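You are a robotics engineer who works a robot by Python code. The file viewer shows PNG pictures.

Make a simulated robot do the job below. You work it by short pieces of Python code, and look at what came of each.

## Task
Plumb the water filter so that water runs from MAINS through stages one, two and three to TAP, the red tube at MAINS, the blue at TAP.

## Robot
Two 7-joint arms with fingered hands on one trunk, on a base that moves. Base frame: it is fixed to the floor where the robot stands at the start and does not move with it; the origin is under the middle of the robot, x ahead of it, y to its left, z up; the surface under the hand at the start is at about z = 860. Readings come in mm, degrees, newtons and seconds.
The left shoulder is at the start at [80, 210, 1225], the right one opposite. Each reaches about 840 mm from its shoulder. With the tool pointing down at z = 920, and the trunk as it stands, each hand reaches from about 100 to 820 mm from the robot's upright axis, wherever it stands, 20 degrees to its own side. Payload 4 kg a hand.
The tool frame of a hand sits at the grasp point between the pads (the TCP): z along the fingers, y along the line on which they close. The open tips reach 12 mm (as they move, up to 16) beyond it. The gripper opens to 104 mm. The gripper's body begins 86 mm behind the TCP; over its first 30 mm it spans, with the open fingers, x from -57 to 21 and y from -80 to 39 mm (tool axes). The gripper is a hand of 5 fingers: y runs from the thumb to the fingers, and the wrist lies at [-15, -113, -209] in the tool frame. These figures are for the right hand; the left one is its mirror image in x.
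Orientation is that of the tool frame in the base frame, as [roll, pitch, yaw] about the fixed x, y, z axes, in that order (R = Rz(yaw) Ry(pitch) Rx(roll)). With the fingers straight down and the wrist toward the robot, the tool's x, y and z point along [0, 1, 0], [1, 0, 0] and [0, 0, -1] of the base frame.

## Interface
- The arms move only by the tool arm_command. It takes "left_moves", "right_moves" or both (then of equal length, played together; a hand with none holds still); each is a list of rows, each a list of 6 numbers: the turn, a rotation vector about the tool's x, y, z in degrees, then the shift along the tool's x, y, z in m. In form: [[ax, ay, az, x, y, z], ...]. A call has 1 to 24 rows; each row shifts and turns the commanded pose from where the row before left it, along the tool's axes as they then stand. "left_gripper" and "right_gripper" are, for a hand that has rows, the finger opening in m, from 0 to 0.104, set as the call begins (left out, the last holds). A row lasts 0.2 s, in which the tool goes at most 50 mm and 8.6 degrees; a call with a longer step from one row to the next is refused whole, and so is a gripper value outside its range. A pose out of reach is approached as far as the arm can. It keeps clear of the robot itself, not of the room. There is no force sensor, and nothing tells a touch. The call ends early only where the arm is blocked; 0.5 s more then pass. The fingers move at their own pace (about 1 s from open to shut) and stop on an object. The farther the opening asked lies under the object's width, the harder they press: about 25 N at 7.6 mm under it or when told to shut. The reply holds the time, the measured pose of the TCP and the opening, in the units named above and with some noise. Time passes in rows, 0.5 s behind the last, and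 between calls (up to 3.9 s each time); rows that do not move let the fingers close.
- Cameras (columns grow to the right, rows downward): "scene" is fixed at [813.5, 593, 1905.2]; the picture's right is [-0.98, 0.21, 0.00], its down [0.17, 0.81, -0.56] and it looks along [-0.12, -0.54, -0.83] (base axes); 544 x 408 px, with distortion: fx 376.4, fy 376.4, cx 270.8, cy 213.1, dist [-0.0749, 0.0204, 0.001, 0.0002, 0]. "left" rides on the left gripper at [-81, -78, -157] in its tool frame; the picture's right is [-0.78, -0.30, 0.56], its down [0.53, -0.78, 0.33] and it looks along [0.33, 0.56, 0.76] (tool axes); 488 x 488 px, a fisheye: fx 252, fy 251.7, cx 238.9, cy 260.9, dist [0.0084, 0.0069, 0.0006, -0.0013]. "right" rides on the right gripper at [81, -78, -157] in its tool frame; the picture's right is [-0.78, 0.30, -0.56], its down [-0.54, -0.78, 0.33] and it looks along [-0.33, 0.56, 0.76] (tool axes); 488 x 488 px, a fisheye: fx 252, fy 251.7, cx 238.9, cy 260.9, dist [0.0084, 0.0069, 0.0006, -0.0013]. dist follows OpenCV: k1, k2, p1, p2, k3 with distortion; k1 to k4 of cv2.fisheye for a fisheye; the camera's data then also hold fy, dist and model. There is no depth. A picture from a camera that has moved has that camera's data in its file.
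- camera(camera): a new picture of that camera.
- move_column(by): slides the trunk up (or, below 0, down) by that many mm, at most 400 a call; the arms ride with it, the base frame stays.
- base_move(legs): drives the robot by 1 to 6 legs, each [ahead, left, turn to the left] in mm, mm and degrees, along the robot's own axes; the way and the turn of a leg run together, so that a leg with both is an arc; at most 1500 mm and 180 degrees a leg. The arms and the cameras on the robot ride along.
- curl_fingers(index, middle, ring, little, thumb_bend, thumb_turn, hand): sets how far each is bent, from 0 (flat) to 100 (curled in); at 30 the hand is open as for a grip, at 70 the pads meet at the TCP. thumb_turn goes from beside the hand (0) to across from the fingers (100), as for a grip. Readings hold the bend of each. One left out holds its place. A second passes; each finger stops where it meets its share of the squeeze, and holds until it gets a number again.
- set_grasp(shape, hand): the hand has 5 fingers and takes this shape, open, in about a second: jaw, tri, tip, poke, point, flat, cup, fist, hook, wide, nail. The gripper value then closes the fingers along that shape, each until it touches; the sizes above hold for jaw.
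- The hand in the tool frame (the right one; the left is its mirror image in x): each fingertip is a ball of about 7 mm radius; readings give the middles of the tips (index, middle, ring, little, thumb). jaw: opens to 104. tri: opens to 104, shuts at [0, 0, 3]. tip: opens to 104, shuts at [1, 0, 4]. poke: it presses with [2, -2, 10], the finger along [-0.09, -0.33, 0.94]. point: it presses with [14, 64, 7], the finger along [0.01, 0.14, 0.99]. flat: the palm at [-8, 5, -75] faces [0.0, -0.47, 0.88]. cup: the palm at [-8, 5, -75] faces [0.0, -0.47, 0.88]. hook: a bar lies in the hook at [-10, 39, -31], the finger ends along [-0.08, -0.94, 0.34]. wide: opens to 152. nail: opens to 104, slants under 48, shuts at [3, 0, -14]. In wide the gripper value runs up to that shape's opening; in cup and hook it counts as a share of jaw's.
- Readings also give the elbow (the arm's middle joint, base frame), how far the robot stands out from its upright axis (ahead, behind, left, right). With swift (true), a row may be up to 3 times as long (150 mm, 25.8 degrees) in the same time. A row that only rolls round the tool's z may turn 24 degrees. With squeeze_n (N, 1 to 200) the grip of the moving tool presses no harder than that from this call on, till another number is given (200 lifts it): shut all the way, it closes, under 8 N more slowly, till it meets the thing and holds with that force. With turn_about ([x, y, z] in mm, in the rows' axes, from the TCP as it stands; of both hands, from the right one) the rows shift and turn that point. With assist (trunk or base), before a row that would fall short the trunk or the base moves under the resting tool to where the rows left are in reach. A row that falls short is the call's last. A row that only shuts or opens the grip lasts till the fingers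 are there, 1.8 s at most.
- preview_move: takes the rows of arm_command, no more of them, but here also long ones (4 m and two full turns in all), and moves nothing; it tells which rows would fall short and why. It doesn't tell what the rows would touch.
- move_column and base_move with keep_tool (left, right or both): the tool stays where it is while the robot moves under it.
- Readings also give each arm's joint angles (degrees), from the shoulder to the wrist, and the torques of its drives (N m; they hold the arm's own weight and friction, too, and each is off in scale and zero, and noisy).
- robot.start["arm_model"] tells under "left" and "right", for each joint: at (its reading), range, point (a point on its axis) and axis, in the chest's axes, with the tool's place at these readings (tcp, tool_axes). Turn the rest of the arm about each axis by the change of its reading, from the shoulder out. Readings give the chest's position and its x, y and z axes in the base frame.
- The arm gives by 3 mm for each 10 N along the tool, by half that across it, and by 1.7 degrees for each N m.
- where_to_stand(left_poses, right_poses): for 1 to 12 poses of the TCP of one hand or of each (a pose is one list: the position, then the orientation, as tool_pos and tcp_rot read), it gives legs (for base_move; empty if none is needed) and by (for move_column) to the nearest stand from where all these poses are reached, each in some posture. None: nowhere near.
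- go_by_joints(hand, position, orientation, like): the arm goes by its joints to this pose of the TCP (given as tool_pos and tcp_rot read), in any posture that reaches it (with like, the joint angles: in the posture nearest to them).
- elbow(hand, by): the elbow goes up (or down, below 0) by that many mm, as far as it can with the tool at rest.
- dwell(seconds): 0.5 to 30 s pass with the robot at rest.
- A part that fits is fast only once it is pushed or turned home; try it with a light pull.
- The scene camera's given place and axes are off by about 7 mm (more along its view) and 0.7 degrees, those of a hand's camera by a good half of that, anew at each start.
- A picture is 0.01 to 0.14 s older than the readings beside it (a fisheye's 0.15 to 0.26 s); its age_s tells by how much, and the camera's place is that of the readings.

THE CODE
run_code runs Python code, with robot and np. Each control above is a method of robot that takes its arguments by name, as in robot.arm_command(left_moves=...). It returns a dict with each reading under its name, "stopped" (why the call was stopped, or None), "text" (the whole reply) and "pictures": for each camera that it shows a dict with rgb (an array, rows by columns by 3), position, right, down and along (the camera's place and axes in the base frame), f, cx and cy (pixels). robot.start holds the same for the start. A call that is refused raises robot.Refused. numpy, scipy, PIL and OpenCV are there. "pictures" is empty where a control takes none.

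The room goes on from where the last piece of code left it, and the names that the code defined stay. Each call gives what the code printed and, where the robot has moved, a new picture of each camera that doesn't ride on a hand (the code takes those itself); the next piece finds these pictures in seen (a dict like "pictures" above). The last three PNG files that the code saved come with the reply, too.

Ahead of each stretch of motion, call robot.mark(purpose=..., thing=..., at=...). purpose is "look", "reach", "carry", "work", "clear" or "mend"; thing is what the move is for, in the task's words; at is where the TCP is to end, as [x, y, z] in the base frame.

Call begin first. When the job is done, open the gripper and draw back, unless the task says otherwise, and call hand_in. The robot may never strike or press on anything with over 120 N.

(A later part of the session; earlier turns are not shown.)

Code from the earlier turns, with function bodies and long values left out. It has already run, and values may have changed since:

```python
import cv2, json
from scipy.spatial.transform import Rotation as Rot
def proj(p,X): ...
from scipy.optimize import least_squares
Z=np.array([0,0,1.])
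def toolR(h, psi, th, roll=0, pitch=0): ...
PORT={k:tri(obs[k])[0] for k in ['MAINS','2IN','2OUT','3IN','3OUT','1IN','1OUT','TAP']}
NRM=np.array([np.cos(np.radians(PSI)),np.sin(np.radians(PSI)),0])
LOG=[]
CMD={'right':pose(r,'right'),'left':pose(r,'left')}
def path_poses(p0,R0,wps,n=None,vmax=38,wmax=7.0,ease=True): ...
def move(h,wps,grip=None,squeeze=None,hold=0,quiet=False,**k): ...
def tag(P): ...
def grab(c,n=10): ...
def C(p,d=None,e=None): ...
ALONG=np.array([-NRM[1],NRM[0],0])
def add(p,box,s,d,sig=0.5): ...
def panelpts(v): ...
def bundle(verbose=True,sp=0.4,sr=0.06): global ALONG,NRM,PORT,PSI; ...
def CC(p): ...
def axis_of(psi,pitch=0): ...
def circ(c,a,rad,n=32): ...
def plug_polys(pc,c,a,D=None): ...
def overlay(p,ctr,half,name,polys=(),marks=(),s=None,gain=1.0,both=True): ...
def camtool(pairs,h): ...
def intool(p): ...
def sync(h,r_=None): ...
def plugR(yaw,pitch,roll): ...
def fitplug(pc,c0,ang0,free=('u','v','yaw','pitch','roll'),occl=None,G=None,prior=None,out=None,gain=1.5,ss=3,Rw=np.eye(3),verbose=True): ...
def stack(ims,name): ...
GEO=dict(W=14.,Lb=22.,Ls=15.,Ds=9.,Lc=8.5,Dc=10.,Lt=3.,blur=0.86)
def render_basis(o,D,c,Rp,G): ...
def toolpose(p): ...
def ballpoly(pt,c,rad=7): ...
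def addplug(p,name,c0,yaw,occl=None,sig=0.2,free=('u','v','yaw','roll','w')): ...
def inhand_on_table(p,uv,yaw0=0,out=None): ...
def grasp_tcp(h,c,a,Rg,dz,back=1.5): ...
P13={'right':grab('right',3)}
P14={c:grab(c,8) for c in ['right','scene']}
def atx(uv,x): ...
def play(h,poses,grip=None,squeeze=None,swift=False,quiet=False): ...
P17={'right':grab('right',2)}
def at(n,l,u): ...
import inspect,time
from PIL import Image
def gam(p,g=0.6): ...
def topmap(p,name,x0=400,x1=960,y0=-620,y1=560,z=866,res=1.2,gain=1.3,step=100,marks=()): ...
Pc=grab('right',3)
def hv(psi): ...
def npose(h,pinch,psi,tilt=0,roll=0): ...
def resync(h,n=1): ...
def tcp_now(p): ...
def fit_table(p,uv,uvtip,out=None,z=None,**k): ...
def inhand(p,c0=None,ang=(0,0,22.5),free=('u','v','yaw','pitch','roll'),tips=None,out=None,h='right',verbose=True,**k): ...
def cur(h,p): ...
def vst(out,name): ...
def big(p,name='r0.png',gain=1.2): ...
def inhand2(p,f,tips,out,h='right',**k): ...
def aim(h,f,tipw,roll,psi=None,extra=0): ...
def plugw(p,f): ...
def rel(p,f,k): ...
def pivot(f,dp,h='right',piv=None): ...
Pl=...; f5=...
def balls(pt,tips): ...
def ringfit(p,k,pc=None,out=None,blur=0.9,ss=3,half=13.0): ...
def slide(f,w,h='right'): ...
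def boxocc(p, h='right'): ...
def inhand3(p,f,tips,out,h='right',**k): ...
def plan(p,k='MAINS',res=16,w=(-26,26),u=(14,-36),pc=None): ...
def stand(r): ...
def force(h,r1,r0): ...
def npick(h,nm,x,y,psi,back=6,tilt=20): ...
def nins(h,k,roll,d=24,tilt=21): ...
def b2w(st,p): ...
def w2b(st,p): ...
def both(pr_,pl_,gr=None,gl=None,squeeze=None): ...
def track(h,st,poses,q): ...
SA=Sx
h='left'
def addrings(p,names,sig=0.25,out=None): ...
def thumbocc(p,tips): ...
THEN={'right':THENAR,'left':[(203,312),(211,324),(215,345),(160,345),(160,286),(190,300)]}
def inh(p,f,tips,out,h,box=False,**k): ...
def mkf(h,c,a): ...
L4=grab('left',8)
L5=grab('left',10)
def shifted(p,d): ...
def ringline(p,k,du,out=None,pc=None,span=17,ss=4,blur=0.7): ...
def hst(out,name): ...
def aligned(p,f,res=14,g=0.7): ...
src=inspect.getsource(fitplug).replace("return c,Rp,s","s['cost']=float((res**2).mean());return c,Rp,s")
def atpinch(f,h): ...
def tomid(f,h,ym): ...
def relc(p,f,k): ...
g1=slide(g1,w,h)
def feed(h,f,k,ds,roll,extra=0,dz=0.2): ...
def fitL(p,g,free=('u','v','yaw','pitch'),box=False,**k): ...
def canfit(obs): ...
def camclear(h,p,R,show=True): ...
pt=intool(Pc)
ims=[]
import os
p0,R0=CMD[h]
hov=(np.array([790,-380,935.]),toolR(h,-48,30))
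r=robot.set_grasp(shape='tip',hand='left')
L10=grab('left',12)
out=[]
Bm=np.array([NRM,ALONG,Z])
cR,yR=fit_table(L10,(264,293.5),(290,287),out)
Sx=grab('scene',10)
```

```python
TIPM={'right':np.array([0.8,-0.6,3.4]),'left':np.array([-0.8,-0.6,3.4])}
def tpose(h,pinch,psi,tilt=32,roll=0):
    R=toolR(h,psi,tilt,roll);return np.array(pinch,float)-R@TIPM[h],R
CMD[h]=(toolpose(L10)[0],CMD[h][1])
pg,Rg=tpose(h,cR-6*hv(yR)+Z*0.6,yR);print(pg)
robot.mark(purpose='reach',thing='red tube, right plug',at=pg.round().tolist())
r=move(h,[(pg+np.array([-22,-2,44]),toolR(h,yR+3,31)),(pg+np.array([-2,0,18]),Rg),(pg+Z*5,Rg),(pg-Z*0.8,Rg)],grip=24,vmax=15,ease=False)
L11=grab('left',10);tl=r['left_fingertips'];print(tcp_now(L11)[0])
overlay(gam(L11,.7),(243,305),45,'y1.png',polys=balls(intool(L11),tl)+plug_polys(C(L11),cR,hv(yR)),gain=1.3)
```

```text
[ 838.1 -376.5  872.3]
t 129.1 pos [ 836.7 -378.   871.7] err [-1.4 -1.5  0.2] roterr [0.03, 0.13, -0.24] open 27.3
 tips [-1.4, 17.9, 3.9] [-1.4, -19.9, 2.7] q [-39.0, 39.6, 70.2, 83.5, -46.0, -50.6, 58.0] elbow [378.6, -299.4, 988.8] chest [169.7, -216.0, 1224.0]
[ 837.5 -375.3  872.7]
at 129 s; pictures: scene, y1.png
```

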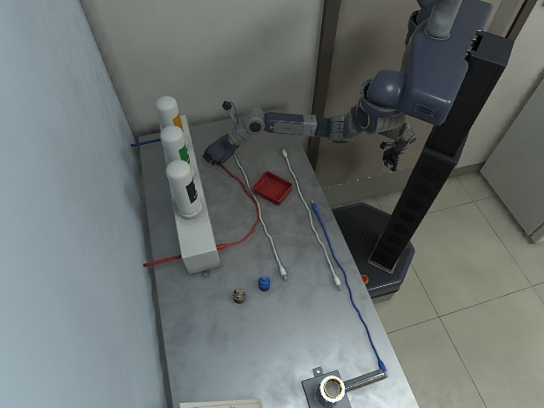

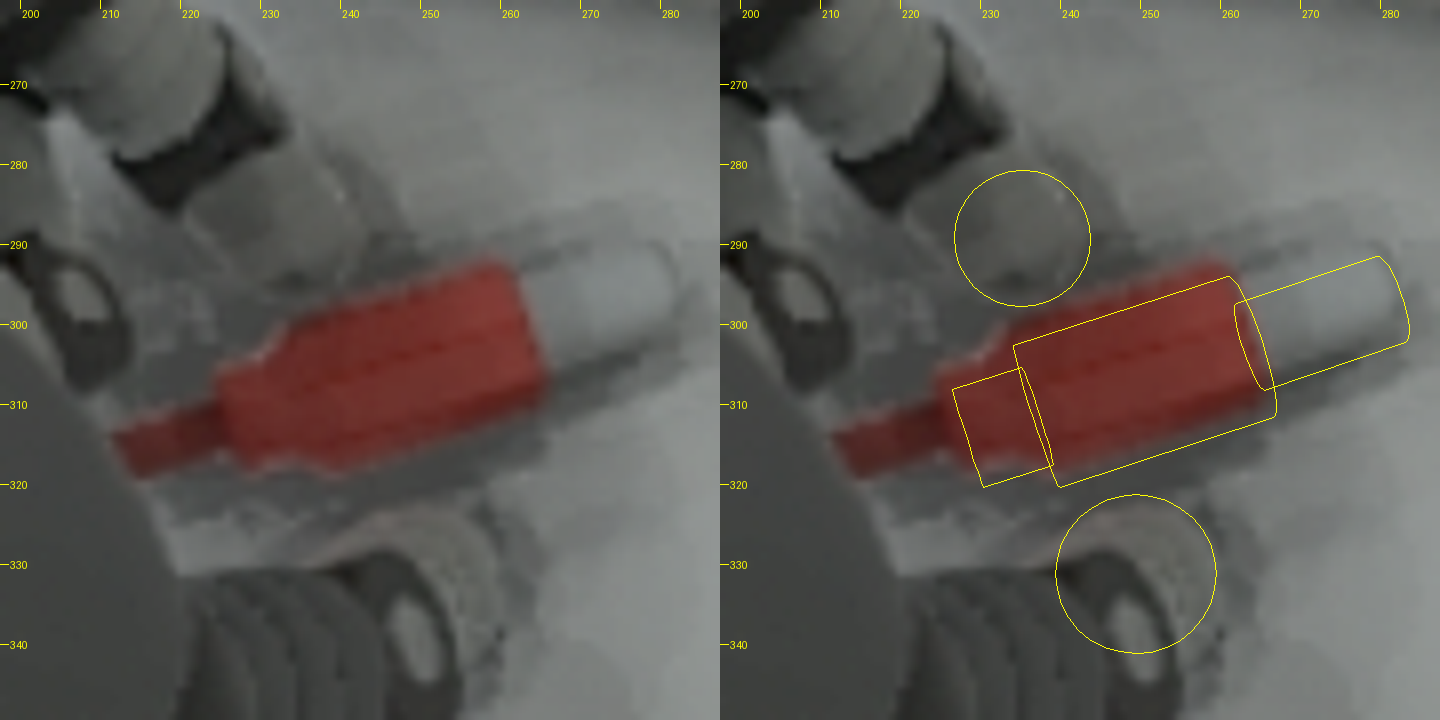

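```python
robot.mark(purpose='carry',thing='red tube to 1 IN',at=[864,-324,914])
p0,R0=CMD[h]
r=play(h,[(p0+R0[:,1]*0.6+Z*0.4,R0)],grip=0,squeeze=5);rc=r
L12=grab('left',6)
p0,R0=CMD[h]
g0=mkf(h,TIPM[h]+R0.T@hv(yR)*6,R0.T@hv(yR))
pa,Ra=aim(h,g0,PORT['1IN']-19*NRM,15)
poses=[(p0+Z*d,R0) for d in (6,13)]+path_poses(p0+Z*13,R0,[(p0+np.array([-1,14,30]),toolR(h,yR+17,32,5)),(pa,Ra)],vmax=25,wmax=7.8,ease=False)
r=play(h,poses)
L13=grab('left',6);big(L13,'l0.png',1.3)
pt=intool(L13);ims=[]
for p in (L12,L13):
    overlay(gam(p,0.65),(250,305),42,'t.png',polys=balls(pt,r['left_fingertips'])+plug_polys(pt,g0[0],g0[1][:,0]),s=10,gain=1.15,both=False);ims.append(np.asarray(Image.open('t.png')))
os.remove('t.png');Image.fromarray(np.hstack(ims)).save('y0.png')
```

```text
t 130.0 pos [ 837.7 -376.3  871.9] err [-0.9 -0.1  0. ] roterr [0.03, 0.13, -0.24] open 16.9
 tips [0.3, 11.6, 2.6] [-0.1, -15.1, 2.8] q [-38.6, 39.7, 70.1, 83.3, -46.0, -50.6, 57.8] tq [0.21, 11.92, -4.78, 3.74, -0.21, 1.6, 0.03]
t 132.5 pos [ 835.  -324.2  913.9] err [0.4 0.9 0.9] roterr [0.22, -0.06, -0.17] open 13.2
 tips [0.3, 11.6, 2.6] [0.5, -13.8, 3.2] q [-32.0, 58.6, 69.2, 70.8, -84.6, -78.0, 121.5] tq [-0.07, 14.47, -6.25, 2.64, -0.9, 0.52, 0.11]
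at 133 s; pictures: scene, l0.png, y0.png
```

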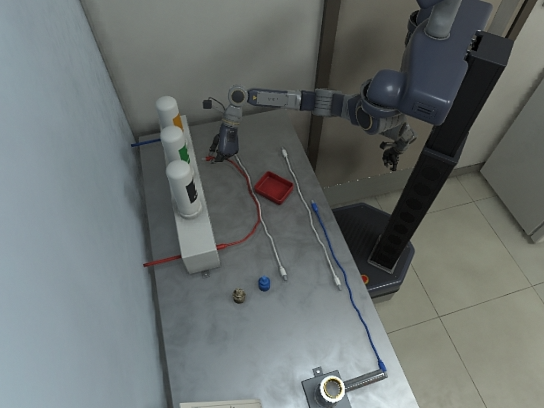

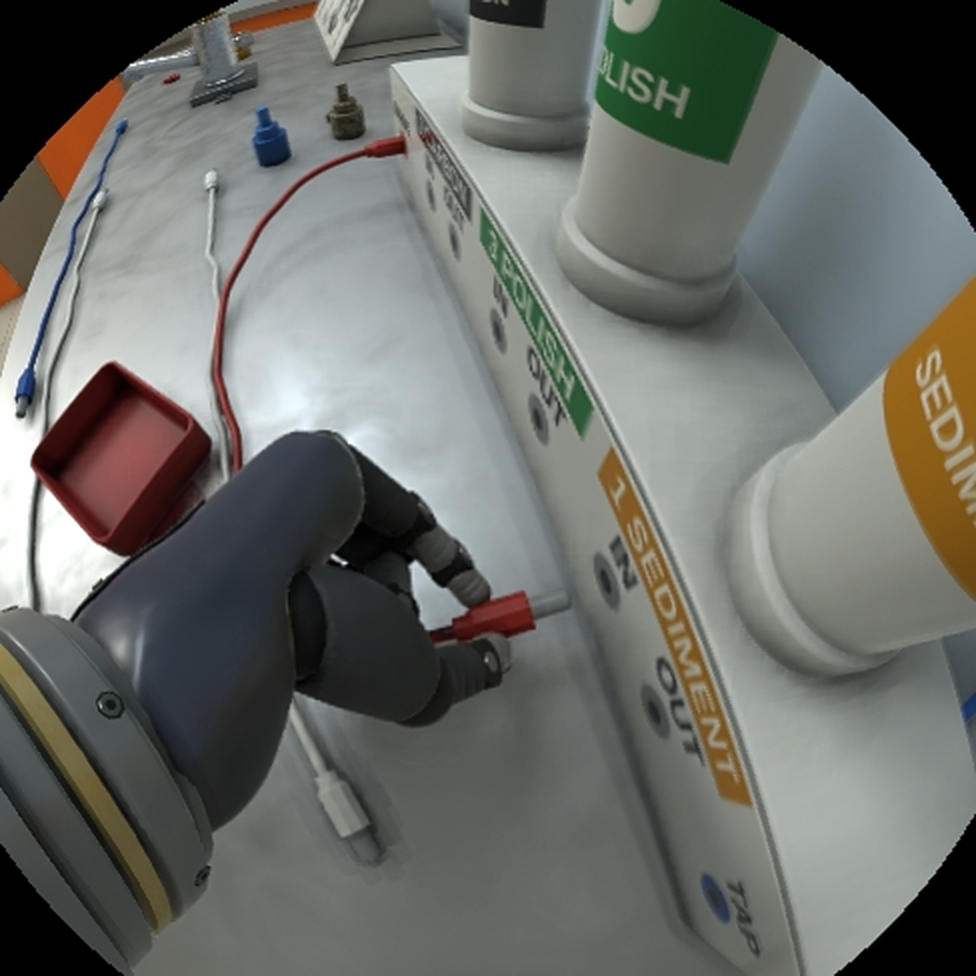

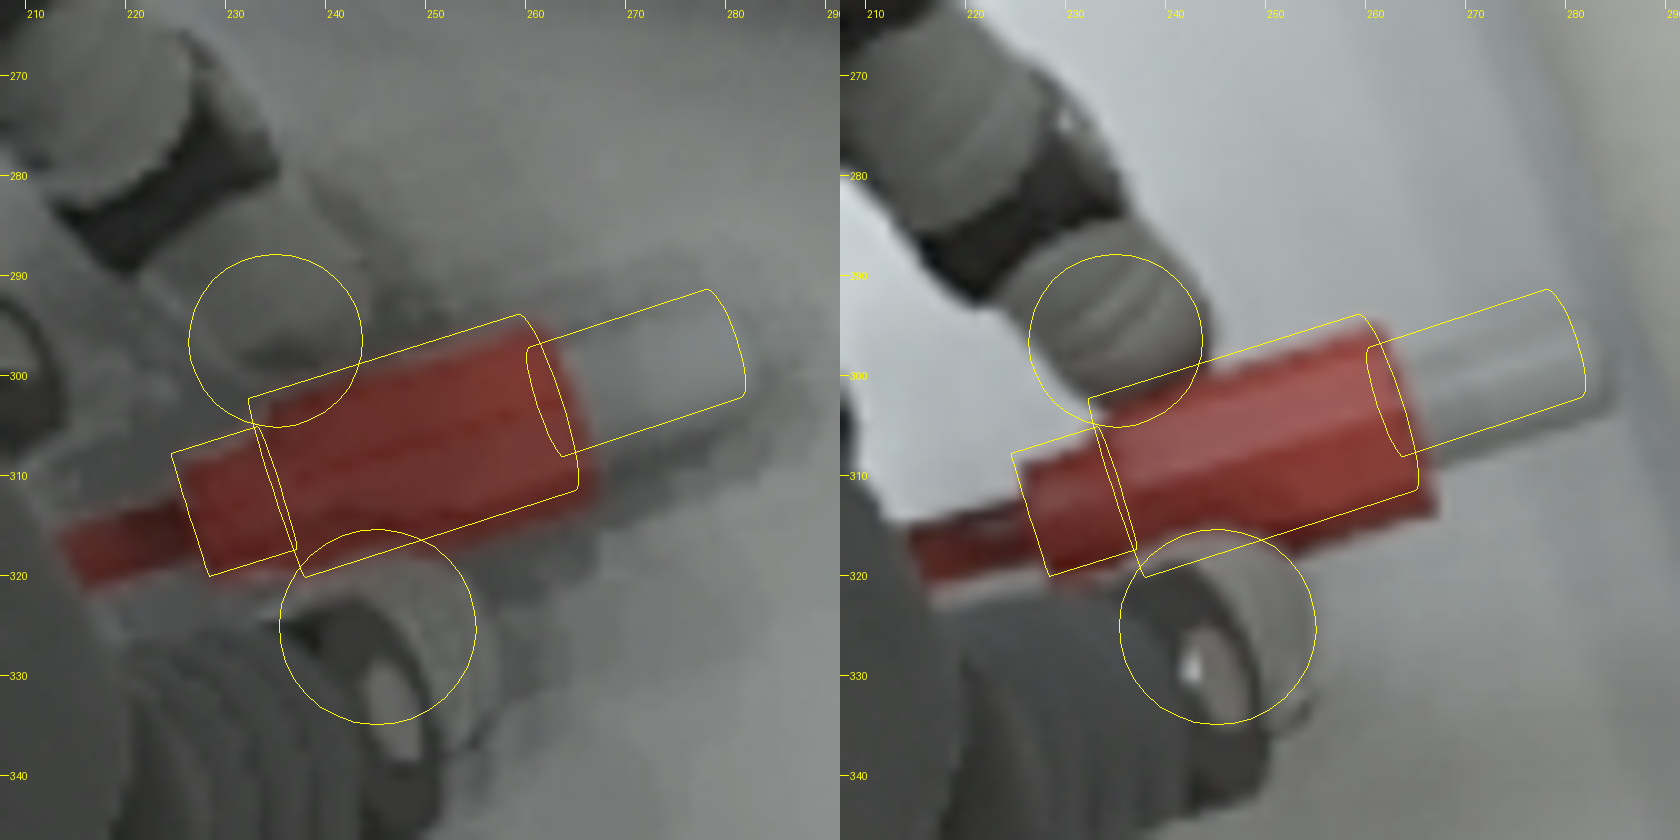

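```python
def tipocc(h,tips,p):
    pt=intool(p);th=np.array(tips[4]);ix=np.array(tips[0]);sg=1 if h=='right' else -1
    hull=lambda L:cv2.convexHull(np.vstack(L).astype(np.float32)).reshape(-1,2)
    a=hull([ballpoly(pt,th,8.0),ballpoly(pt,th+[0,-14,-18],9.5),ballpoly(pt,th+[-sg*2,-22,-48],11)])
    b=hull([ballpoly(pt,ix+[0,2.2,0],7.2),ballpoly(pt,ix+[0,12,-12],7.5)])
    return [a,b,THEN[h]]
GH={'left':dict(GEO,W=14.8,blur=.78),'right':dict(GEO,W=14.5,blur=.86)}
def fitH(h,p,g,tips,free=('u','v','yaw','pitch','roll'),extra=(),**k):
    sg=1 if h=='right' else -1
    return fitplug(intool(p),g[0],(g[2]['yaw'],g[2]['pitch'],g[2]['roll']),free=free,occl=tipocc(h,tips,p)+list(extra),G=GH[h],Rw=np.diag([sg,-sg,-1.]),gain=1.5,**k)
def atp(f,h):
    c,Rp,s=f;a=Rp[:,0];return c+a*((TIPM[h]-c)@a)
L14=grab('left',12)
out=[];tl=r['left_fingertips']
ga=fitH(h,L11,mkf(h,g0[0]+[0,1,0],g0[1][:,0]),LOG[-3]['left_fingertips'],out=out,free=('u','v','yaw','pitch','roll'))
gb=fitH(h,L12,ga,[[0,14,3.5],0,0,0,[0,-16,3]],out=out,free=('u','v','yaw','roll'))
gc=fitH(h,L14,(gb[0],gb[1],dict(gb[2],pitch=-27,roll=10)),tl,out=out)
for g in (ga,gb,gc): print(atp(g,h))
addrings(L14,['3IN','3OUT','1IN','1OUT','TAP'],sig=0.3);bundle(sp=0.9,sr=0.12);Bm=np.array([NRM,ALONG,Z])
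relc(L14,gc,'1IN');rel(L14,gc,'1IN')
vst(out,'y0.png');hst([aligned(L11,ga),aligned(L12,gb),aligned(L14,gc),aligned(L4,g1)],'y1.png')
```

```text
fit {'u': (0.7, 0.06), 'v': (-0.4, 0.05), 'yaw': (1.71, 0.4), 'pitch': (-35.92, 0.63), 'roll': (38.84, 1.07)} rms 2.18 it 9 c [-6.6  0.7  6.8]
 fit {'u': (0.13, 0.06), 'v': (1.23, 0.09), 'yaw': (-0.58, 0.41), 'roll': (43.65, 1.31)} rms 2.67 it 9 c [-6.4 -0.4  7.2]
 fit {'u': (0.65, 0.05), 'v': (1.5, 0.03), 'yaw': (-4.73, 0.24), 'pitch': (-24.87, 0.53), 'roll': (-5.64, 0.47)} rms 4.66 it 9 c [-6.8 -1.8  8. ]
[-1.2  0.6  2.8]
[-0.9 -0.3  3.2]
[-0.  -1.2  4.9]
 ring 3IN px [-0.46, -0.96] mm (in,left,up) [-0.23, 0.85, 0.64] view [0.25, 0.62, -0.74]
 ring 3OUT px [-0.64, -1.2] mm (in,left,up) [-0.27, 1.09, 0.51] view [0.29, 0.46, -0.84]
 ring 1IN px [-0.81, -1.34] mm (in,left,up) [-0.26, 1.24, 0.09] view [0.32, 0.14, -0.94]
 ring 1OUT px [-0.69, -0.88] mm (in,left,up) [-0.23, 0.86, -0.2] view [0.32, -0.14, -0.94]
 ring TAP px [-0.54, -0.05] mm (in,left,up) [-0.35, 0.18, -0.23] view [0.28, -0.49, -0.82]
cost 132.3129414450274 n 314
scene [2.6, -0.67, -2.25, -0.12, -0.08, -0.4] [3.83, 3.67, 4.44, 0.18, 0.19, 0.21]
left [2.08, -0.89, -0.0, 0.21, 0.04, 0.27] [0.44, 0.56, 1.03, 0.11, 0.08, 0.08]
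right [3.13, 0.84, -5.71, -0.21, 0.2, -0.12] [0.43, 0.63, 0.94, 0.08, 0.07, 0.07]
panel [859.99, 33.64, 911.01, 4.48, 87.05, 56.02, 78.83] [0.45, 0.42, 1.03, 0.08, 0.16, 0.11, 0.16]
left [ 821.4 -355.  1103.6] [0.4, -0.74, -0.46, -0.01, -0.01, 0.05] rms 0.09 worst 1IN 0.19
  tip rel port (in,left,up) [-18.08, -1.25, 2.87] yaw -2.4 pitch 8.0
  tip rel port (in,left,up) [-18.44, -0.46, 3.33] yaw -2.4 pitch 8.0
at 133 s; pictures: y0.png, y1.png
```

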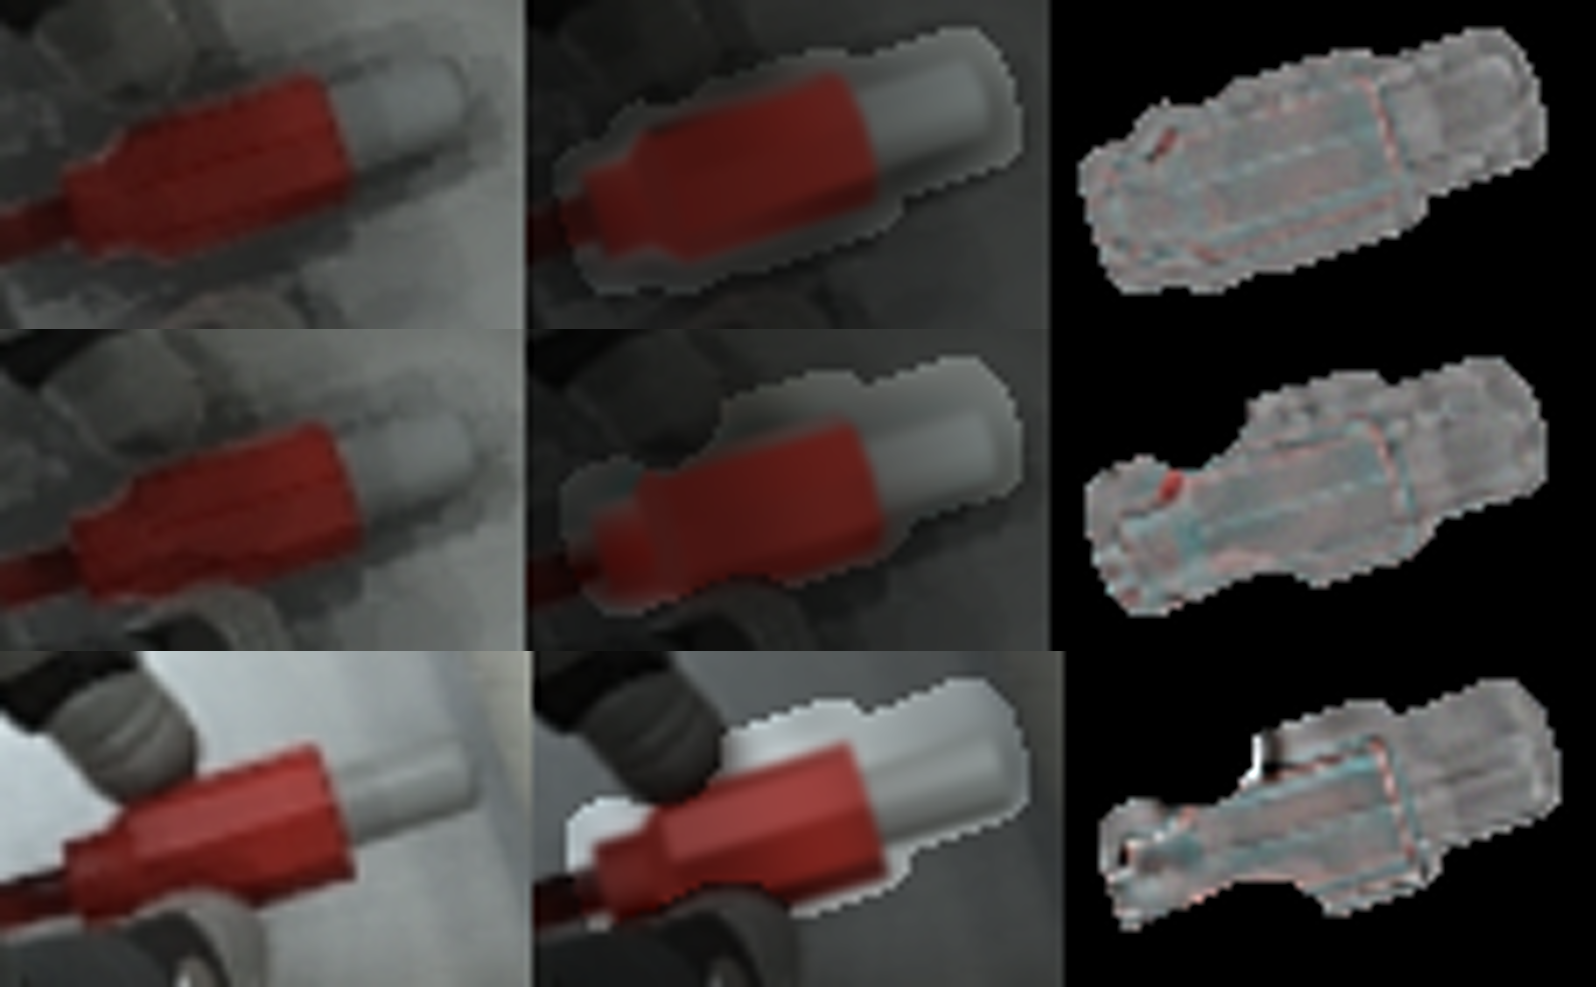

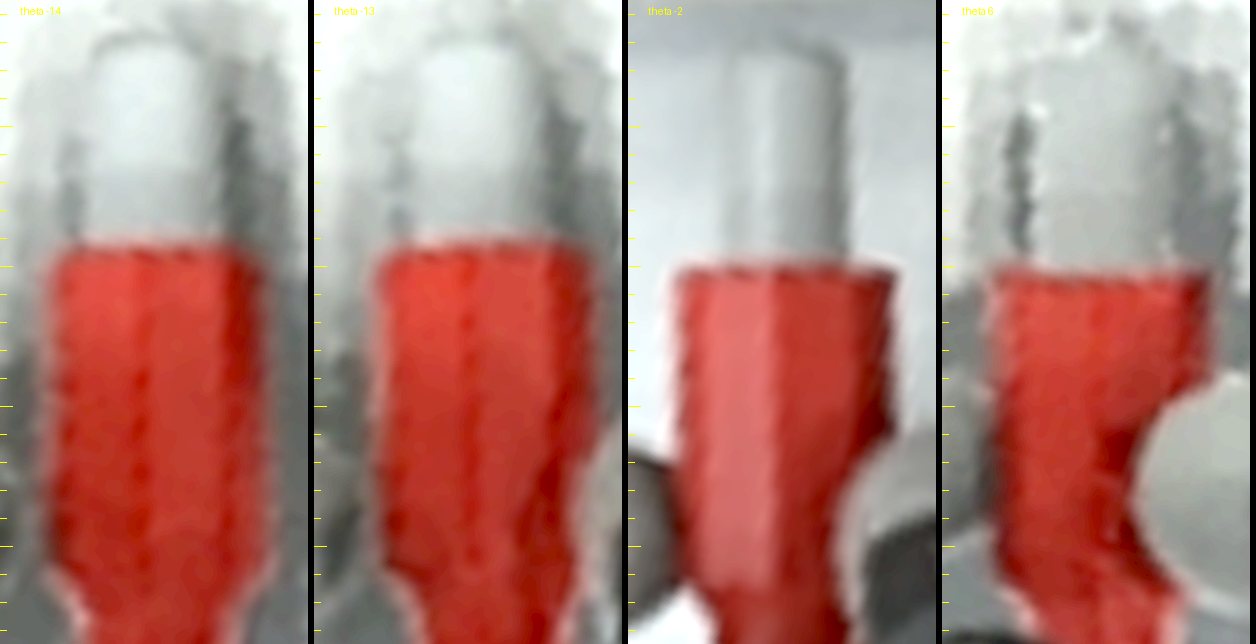

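```python
gd=slide(gc,0.8,h);relc(L14,gd,'1IN')
CMD[h]=(toolpose(L14)[0],CMD[h][1])
gp=pivot(gd,3.0,h)   # what it will have crept by the next picture
poses=feed(h,gp,'1IN',(-11,-5),22,extra=0,dz=-0.5)
print([np.degrees(Rot.from_matrix(CMD[h][1].T@poses[0][1]).magnitude())]);camclear(h,poses[-1][0]+13*NRM,poses[-1][1])
robot.mark(purpose='work',thing='red tube: feed the plug into 1 IN',at=(poses[-1][0]+13*NRM).round().tolist())
t_a=r['t']
r=play(h,poses);rfree=r
L15=grab('left',10);out=[];tl=r['left_fingertips']
ge=fitH(h,L15,gp,tl,out=out);print(atp(ge,h))
addrings(L15,['3IN','3OUT','1OUT','TAP'],sig=0.35);bundle(sp=0.9,sr=0.12,verbose=False);Bm=np.array([NRM,ALONG,Z])
relc(L15,ge,'1IN');rel(L15,ge,'1IN');print(r['t']-t_a,toolpose(L15)[0]-CMD[h][0])
vst(out,'y0.png');hst([aligned(L14,gd),aligned(L15,ge)],'y1.png')
overlay(gam(L15,.7),(262,300),42,'y2.png',polys=plug_polys(intool(L15),ge[0],ge[1][:,0])+[proj(CC(L15),circ(PORT['1IN'],NRM,q_)) for q_ in (12,5.15)]+balls(intool(L15),tl),gain=1.1)
```

```text
tip rel port (in,left,up) [-17.99, -1.13, 2.08] yaw -2.4 pitch 8.0
[np.float64(6.609718076850047)]
camera (in,left,up of 1IN) [ -3.  -2. 196.] clear 10.2
t 133.5 pos [ 849.5 -324.   914.3] err [ 2.  -1.5 -0.9] roterr [-0.15, 0.21, -0.05] open 13.3
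 tips [-0.9, 12.3, 3.8] [0.5, -13.8, 3.2] q [-22.7, 67.5, 73.1, 65.0, -81.9, -82.7, 113.5] tq [-0.06, 16.81, -6.24, 1.82, -0.48, 0.26, 0.01]
 fit {'u': (0.06, 0.05), 'v': (0.46, 0.03), 'yaw': (-8.49, 0.24), 'pitch': (-22.63, 0.59), 'roll': (-7.35, 0.61)} rms 4.16 it 9 c [-6.5 -1.9  8.6]
[ 0.2 -0.9  5.7]
 ring 3IN px [0.65, 0.13] mm (in,left,up) [0.52, -0.27, -0.15] view [0.06, 0.57, -0.82]
 ring 3OUT px [0.44, 0.01] mm (in,left,up) [0.35, -0.13, -0.03] view [0.07, 0.38, -0.92]
 ring 1OUT px [0.31, -0.07] mm (in,left,up) [0.25, -0.02, 0.03] view [0.07, -0.26, -0.96]
 ring TAP px [-0.2, -0.95] mm (in,left,up) [0.08, 0.73, -0.51] view [0.06, -0.58, -0.81]
  tip rel port (in,left,up) [-5.32, -2.15, 0.19] yaw -3.6 pitch 0.2
  tip rel port (in,left,up) [-5.03, -2.11, -0.35] yaw -3.7 pitch 0.2
1.0 [-0.3 -0.1  0.5]
at 134 s; pictures: scene, y0.png, y1.png, y2.png
```

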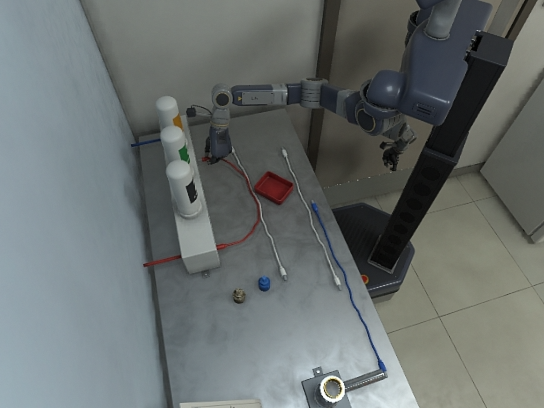

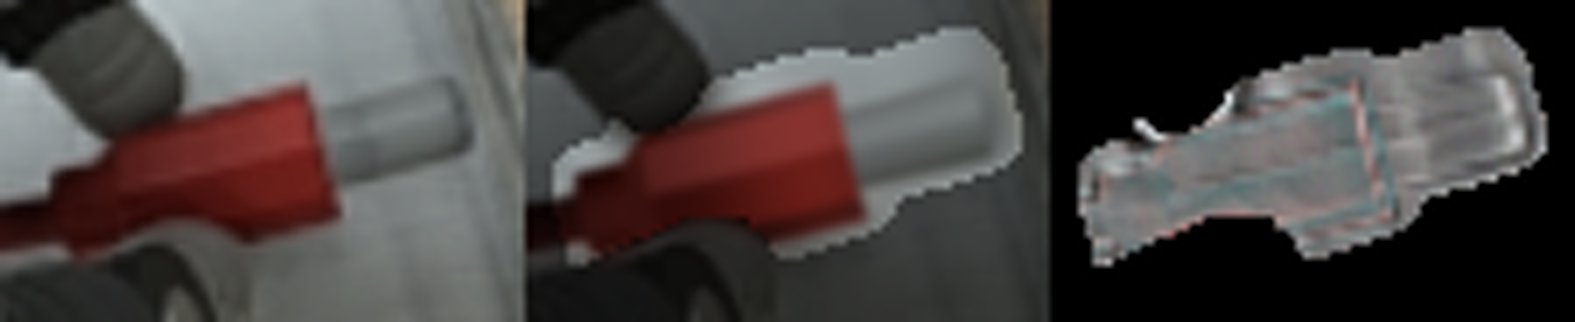

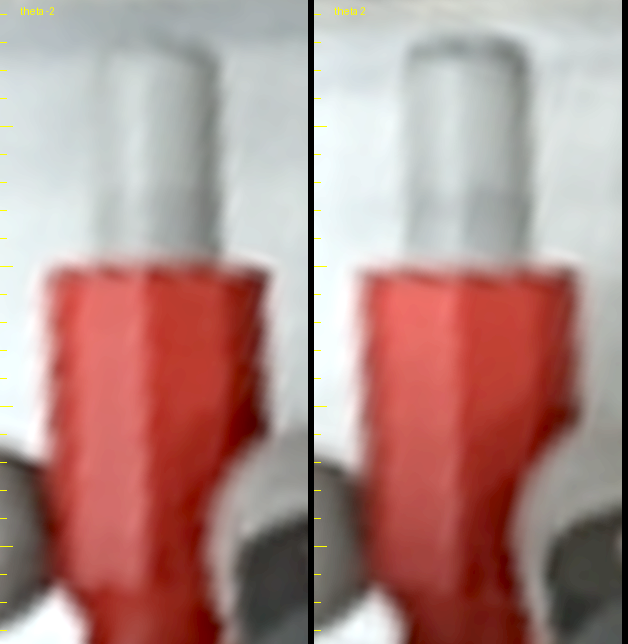

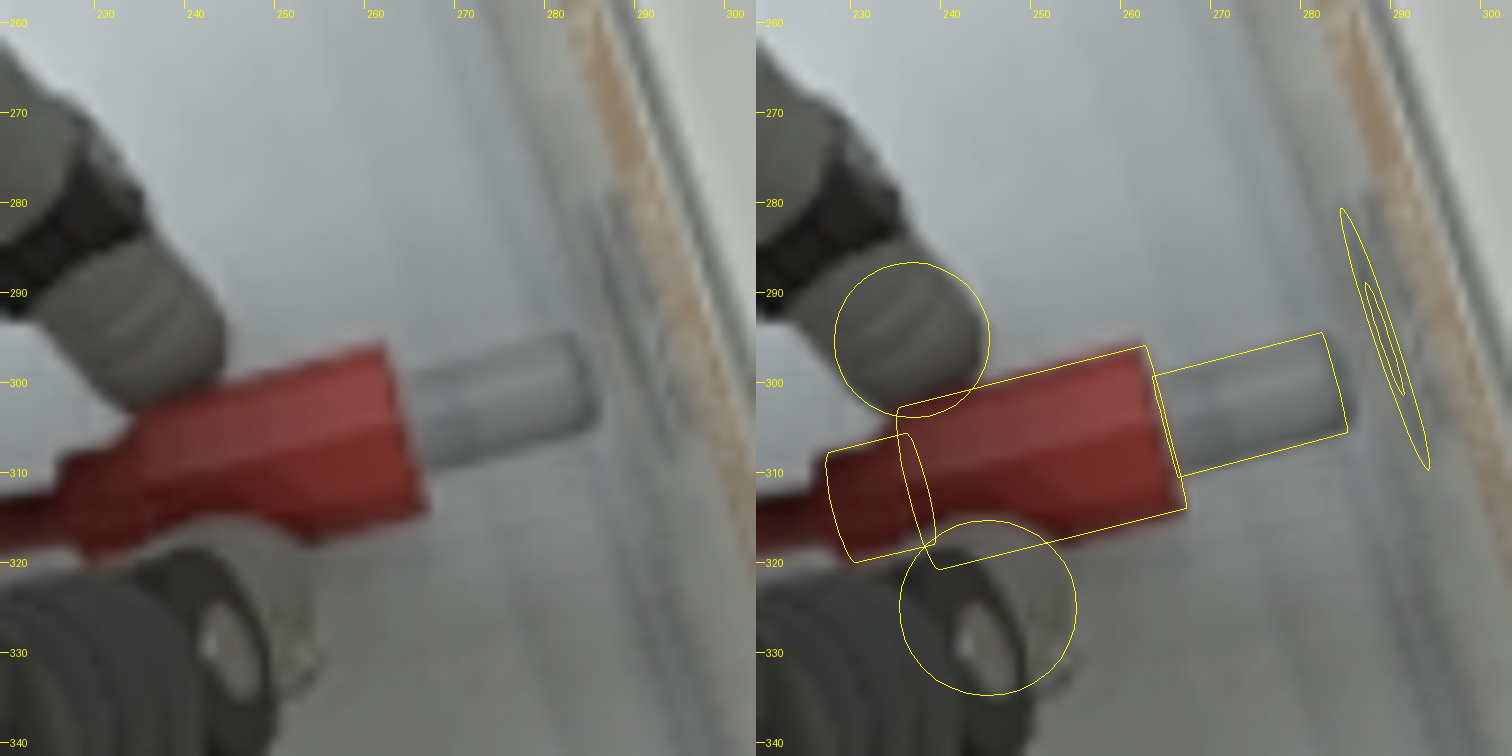

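```python
p0,R0=CMD[h]
steps=[(2.4,3.0,-1.1),(6.2,3.35,-1.4),(9.3,3.2,-1.3)]
r=play(h,[(p0+Bm.T@np.array(s),R0) for s in steps]);print(force(h,r,rfree))
L16=grab('left',10);out=[];tl=r['left_fingertips']
gf=fitH(h,L16,ge,tl,out=out,extra=[boxocc(L16)]);print(atp(gf,h));rel(L16,gf,'1IN')
vst(out,'y0.png')
overlay(gam(L16,.7),(256,303),42,'y2.png',polys=plug_polys(intool(L16),ge[0],ge[1][:,0]),gain=1.1)
```

```text
t 136.5 pos [ 857.1 -319.7  914.5] err [ 0.6 -1.2  0.6] roterr [-0.03, 0.15, -0.02] open 0.0
 tips [-1.1, 6.0, 3.8] [0.6, -5.0, 2.5] q [-21.0, 67.7, 72.8, 63.5, -81.9, -82.2, 113.4] tq [-0.1, 16.96, -5.84, 2.52, -0.52, 0.43, -0.01]
[0.4 0.3 0.4]
 fit {'u': (-0.65, 0.2), 'v': (-0.1, 0.15), 'yaw': (-0.71, 1.36), 'pitch': (-42.17, 2.11), 'roll': (2.0, 2.12)} rms 4.36 it 9 c [-6.  -1.7  8.3]
[-0.7 -1.7  3.5]
  tip rel port (in,left,up) [1.61, 0.31, -11.16] yaw -4.4 pitch -20.4
at 136 s; pictures: scene, y0.png, y2.png
```

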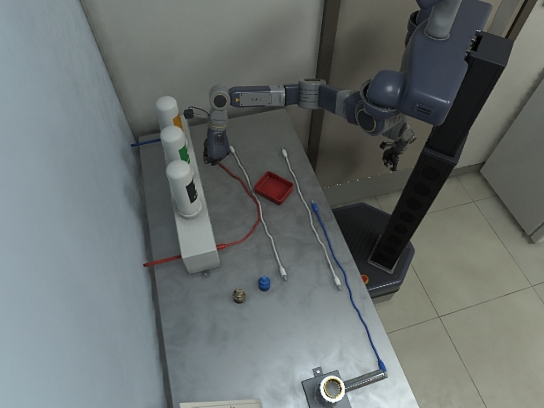

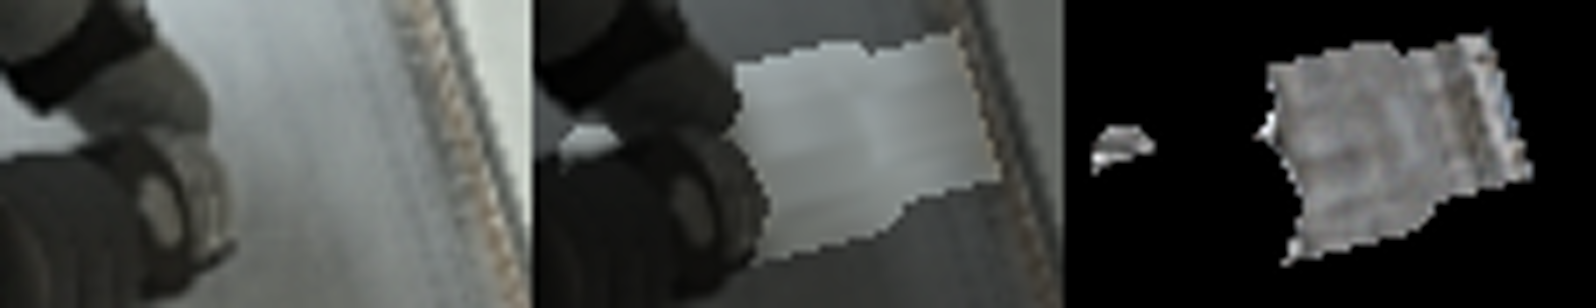

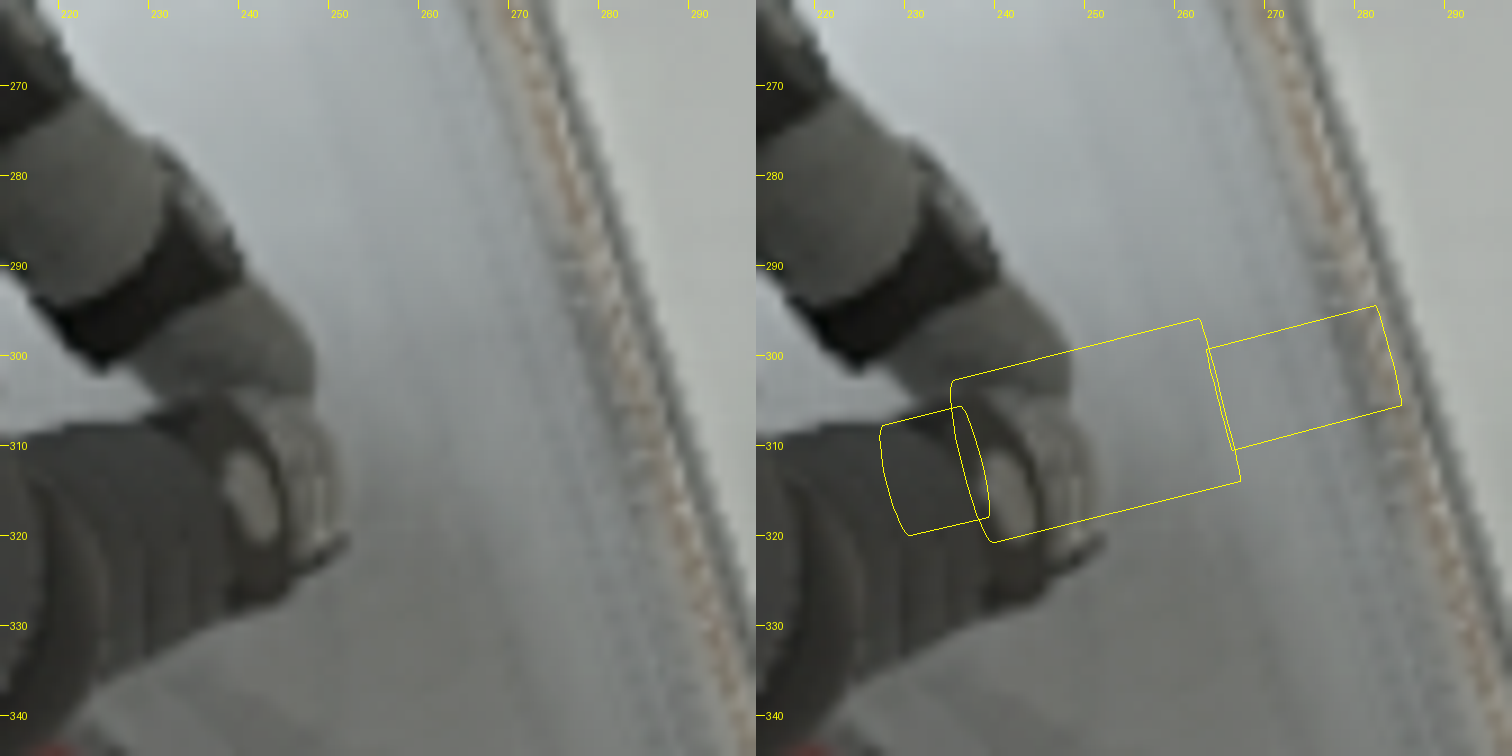

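```python
p0,R0=CMD[h]
hov=(np.array([808,-380,925.]),toolR(h,-48,21))
robot.mark(purpose='mend',thing='red tube, right plug: take it again',at=[838,-378,858])
r=move(h,[(p0-22*NRM+Z*8-8*ALONG,toolR(h,-4,22,16)),hov],grip=40,vmax=25,wmax=7.8,ease=False)
r=robot.set_grasp(shape='nail',hand='left');LOG.append(r)
L17=grab('left',12);big(L17,'l0.png',1.4)
```

```text
t 138.8 pos [ 806.4 -382.6  925.1] err [-1.6 -2.6  0.1] roterr [0.16, 0.27, -0.04] open 39.0
 tips [-0.1, 26.9, 4.6] [-0.4, -26.8, 3.2] q [-41.6, 52.7, 68.4, 83.7, -69.6, -66.2, 62.8] elbow [375.9, -344.7, 1037.3] chest [169.7, -216.2, 1224.5]
at 140 s; pictures: scene, l0.png
```

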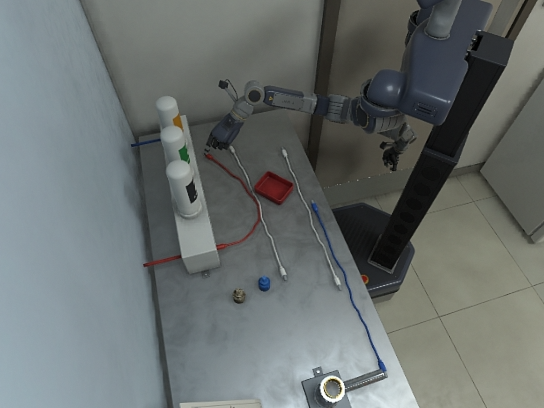

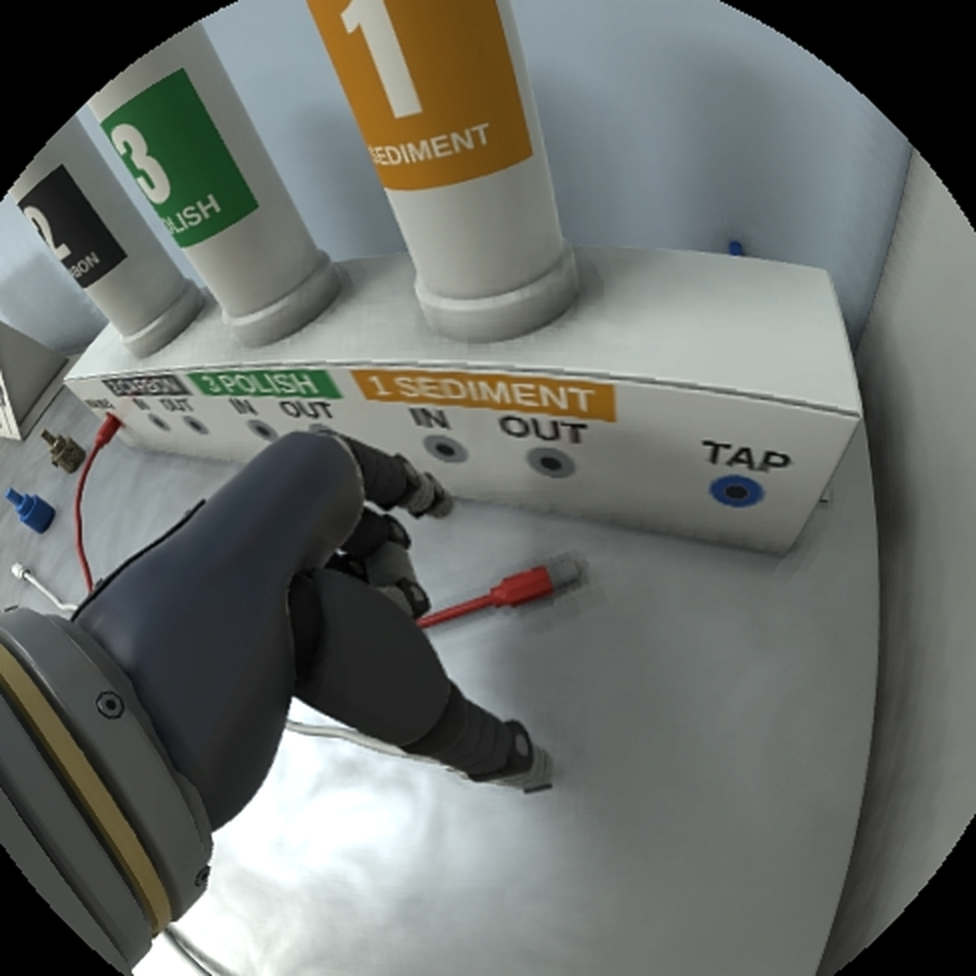

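```python
hull=lambda L:cv2.convexHull(np.vstack(L).astype(np.float32)).reshape(-1,2)
NT={'left':[[-3.0,12.1,-13.3],0,0,0,[-2.8,-13.8,-15.3]],'right':[[2.8,12.4,-13.3],0,0,0,[2.0,-14.0,-14.8]]}
def nailocc(h):
    pt=intool({'cam':h});ix=np.array(NT[h][0]);th=np.array(NT[h][4]);sg=1 if h=='right' else -1
    return [hull([ballpoly(pt,th,8.5),ballpoly(pt,th+[0,-16,-5],9)]),hull([ballpoly(pt,ix+[0,1.2,0],7.9),ballpoly(pt,ix+[0,18,-3],9),ballpoly(pt,ix+[-sg*12,8,-4],9)]),ballpoly(pt,np.array([-sg*11.,4,-32]),11),THEN[h]]
_src=inspect.getsource(fitplug) if False else src
src2=src.replace("def fitplug(","def fitq(").replace("for it in range(10):","for it in range(nit):").replace("verbose=True):","verbose=True,nit=6):")
src2=src2.replace("J=np.array([(model(x+st[i]*np.eye(len(x))[i])-model(x-st[i]*np.eye(len(x))[i]))/2 for i in range(len(x))]).T","sg_=(-1)**it;J=np.array([(model(x+sg_*st[i]*np.eye(len(x))[i])-r0)*sg_ for i in range(len(x))]).T")
src2=src2.replace("dx=np.clip(-np.linalg.solve(H,g),-5,5)","dx=-np.linalg.solve(H,g)*(1.6 if it<nit-2 else 1.1);dx=np.clip(dx,-7,7)")
exec(src2)
def fitN(h,p,g,free=('u','v','yaw','pitch','roll'),extra=(),**k):
    sg=1 if h=='right' else -1
    return fitq(intool(p),g[0],(g[2]['yaw'],g[2]['pitch'],g[2]['roll']),free=free,occl=nailocc(h)+list(extra),G=GH[h],Rw=np.diag([sg,-sg,-1.]),gain=1.5,**k)
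def setz(f,h,z):
    w=min(np.arange(-8,8,.05),key=lambda w:abs(atpinch(slide(f,w,h),h)[2]-z));return slide(f,w,h)
def viewfix(p,obs,sp=0.9,sr=0.12):
    def res(e):
        pc=C(p,None,e);return np.r_[np.concatenate([(proj(pc,PORT[k])-uv)/sg for k,uv,sg in obs]),e/np.array([sp]*3+[sr]*3)]
    s=least_squares(res,np.zeros(6),loss='soft_l1');p['e']=s.x;print(' view e',s.x.round(2).tolist(),'res',np.abs(s.fun[:-6]).max().round(1));return s.x
t0=time.time();out=[]
for st_ in (dict(pitch=-17,yaw=-2,roll=20),dict(pitch=-11,yaw=-2,roll=5)):
    g=pivot(g1,st_['pitch']-g1[2]['pitch'],'left');g=(g[0]+[0,-0.5,1.5],g[1],dict(g[2],**st_))
    g=fitN('left',L5,g,out=out,nit=7);print(time.time()-t0)
g=fitN('right',Pl,pivot(f5,3),out=out);print(time.time()-t0)
vst(out,'y0.png')
addrings(L17,['2OUT','3IN','1IN','1OUT','TAP']);bundle(sp=0.9,sr=0.12);Bm=np.array([NRM,ALONG,Z])
t0=time.time();ringfit(L14,'1IN');print(time.time()-t0)
out=[];cR,yR=fit_table(L17,(263,293),(289,284),out);print(cR,yR)
```

```text
Traceback (most recent call last):
  File "code109", line 13, in fitN
    return fitq(intool(p),g[0],(g[2]['yaw'],g[2]['pitch'],g[2]['roll']),free=free,occl=nailocc(h)+list(extra),G=GH[h],Rw=np.diag([sg,-sg,-1.]),gain=1.5,**k)
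                                                                                       ~~~~~~~^^^
  File "code109", line 5, in nailocc
    return [hull([ballpoly(pt,th,8.5),ballpoly(pt,th+[0,-16,-5],9)]),hull([ballpoly(pt,ix+[0,1.2,0],7.9),ballpoly(pt,ix+[0,18,-3],9),ballpoly(pt,ix+[-sg*12,8,-4],9)]),ballpoly(pt,np.array([-sg*11.,4,-32]),11),THEN[h]]
                  ~~~~~~~~^^^^^^^^^^^
  File "code27", line 3, in ballpoly
    v=c-pt['position'];v/=np.linalg.norm(v);return proj(pt,circ(c,v,rad))
                                                   ~~~~^^^^^^^^^^^^^^^^^^
  File "code2", line 32, in proj
    if p['model']=='fisheye':
       ~^^^^^^^^^
KeyError: 'model'
at 140 s; pictures: none, as the robot has not moved
```

```python
REF={'left':L5,'right':Pl}
def nailocc(h):
    pt=intool(REF[h]);ix=np.array(NT[h][0]);th=np.array(NT[h][4]);sg=1 if h=='right' else -1
    return [hull([ballpoly(pt,th,8.5),ballpoly(pt,th+[0,-16,-5],9)]),hull([ballpoly(pt,ix+[0,1.2,0],7.9),ballpoly(pt,ix+[0,18,-3],9),ballpoly(pt,ix+[-sg*12,8,-4],9)]),ballpoly(pt,np.array([-sg*11.,4,-32]),11),THEN[h]]
t0=time.time();out=[]
for st_ in (dict(pitch=-17,yaw=-2,roll=20),dict(pitch=-11,yaw=-2,roll=5)):
    g=pivot(g1,st_['pitch']-g1[2]['pitch'],'left');g=(g[0]+[0,-0.5,1.5],g[1],dict(g[2],**st_))
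    g=fitN('left',L5,g,out=out,nit=7);print(time.time()-t0)
g=fitN('right',Pl,pivot(f5,3),out=out);print(time.time()-t0)
vst(out,'y0.png')
addrings(L17,['2OUT','3IN','1IN','1OUT','TAP']);bundle(sp=0.9,sr=0.12);Bm=np.array([NRM,ALONG,Z])
t0=time.time();ringfit(L14,'1IN');print(time.time()-t0)
out=[];cR,yR=fit_table(L17,(263,293),(289,284),out);print(cR,yR)
```

```text
fit {'u': (0.71, 0.02), 'v': (0.76, 0.02), 'yaw': (-0.36, 0.12), 'pitch': (-14.77, 0.24), 'roll': (0.54, 0.45)} rms 6.27 it 6 c [-5.8 -1.5 -8.7]
1.1702425479888916
 fit {'u': (0.72, 0.03), 'v': (1.06, 0.02), 'yaw': (-0.89, 0.1), 'pitch': (-13.57, 0.2), 'roll': (0.12, 0.44)} rms 6.21 it 6 c [-6.  -1.8 -9.1]
2.370422840118408
 fit {'u': (0.72, 0.04), 'v': (-0.16, 0.04), 'yaw': (5.2, 0.18), 'pitch': (-15.38, 0.3), 'roll': (18.66, 0.68)} rms 3.26 it 5 c [  9.2  -3.  -10.1]
3.304696798324585
 ring 2OUT px [-0.45, 0.66] mm (in,left,up) [-1.14, 0.35, -0.19] view [0.33, 0.82, -0.47]
 ring 3IN px [-1.26, 0.09] mm (in,left,up) [-0.93, 1.12, 0.86] view [0.39, 0.74, -0.55]
 ring 1IN px [-0.46, 1.13] mm (in,left,up) [-1.07, 0.3, -0.57] view [0.51, 0.45, -0.73]
 ring 1OUT px [-0.7, 1.49] mm (in,left,up) [-1.29, 0.46, -0.75] view [0.55, 0.26, -0.79]
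 ring TAP px [-0.7, 1.36] mm (in,left,up) [-1.03, 0.44, -0.78] view [0.57, -0.11, -0.81]
cost 151.76449303483372 n 332
scene [2.53, -0.62, -2.19, -0.13, -0.08, -0.4] [3.83, 3.67, 4.43, 0.18, 0.19, 0.21]
left [1.93, -1.13, 0.09, 0.15, 0.07, 0.26] [0.43, 0.53, 0.97, 0.1, 0.08, 0.08]
right [3.08, 0.99, -5.49, -0.2, 0.21, -0.11] [0.42, 0.61, 0.9, 0.08, 0.07, 0.07]
panel [859.97, 33.63, 910.78, 4.47, 87.01, 56.03, 78.83] [0.44, 0.41, 0.98, 0.07, 0.16, 0.11, 0.15]
left [ 762.1 -447.2 1099.3] [0.91, -0.01, 0.23, -0.1, -0.07, 0.02] rms 0.29 worst 3IN 0.53
 ring 1IN px [-0.42, -1.13] mm (in,left,up) [-0.03, 0.97, 0.13] view [0.32, 0.14, -0.94]
0.6943960189819336
 fit {'u': (1.08, 0.09), 'v': (-0.45, 0.05), 'yaw': (-50.63, 0.28)} rms 3.47 it 9 c [ 845.5 -377.3  869.4]
[ 845.6 -377.3  869.2] -50.627678243701
at 140 s; pictures: y0.png
```

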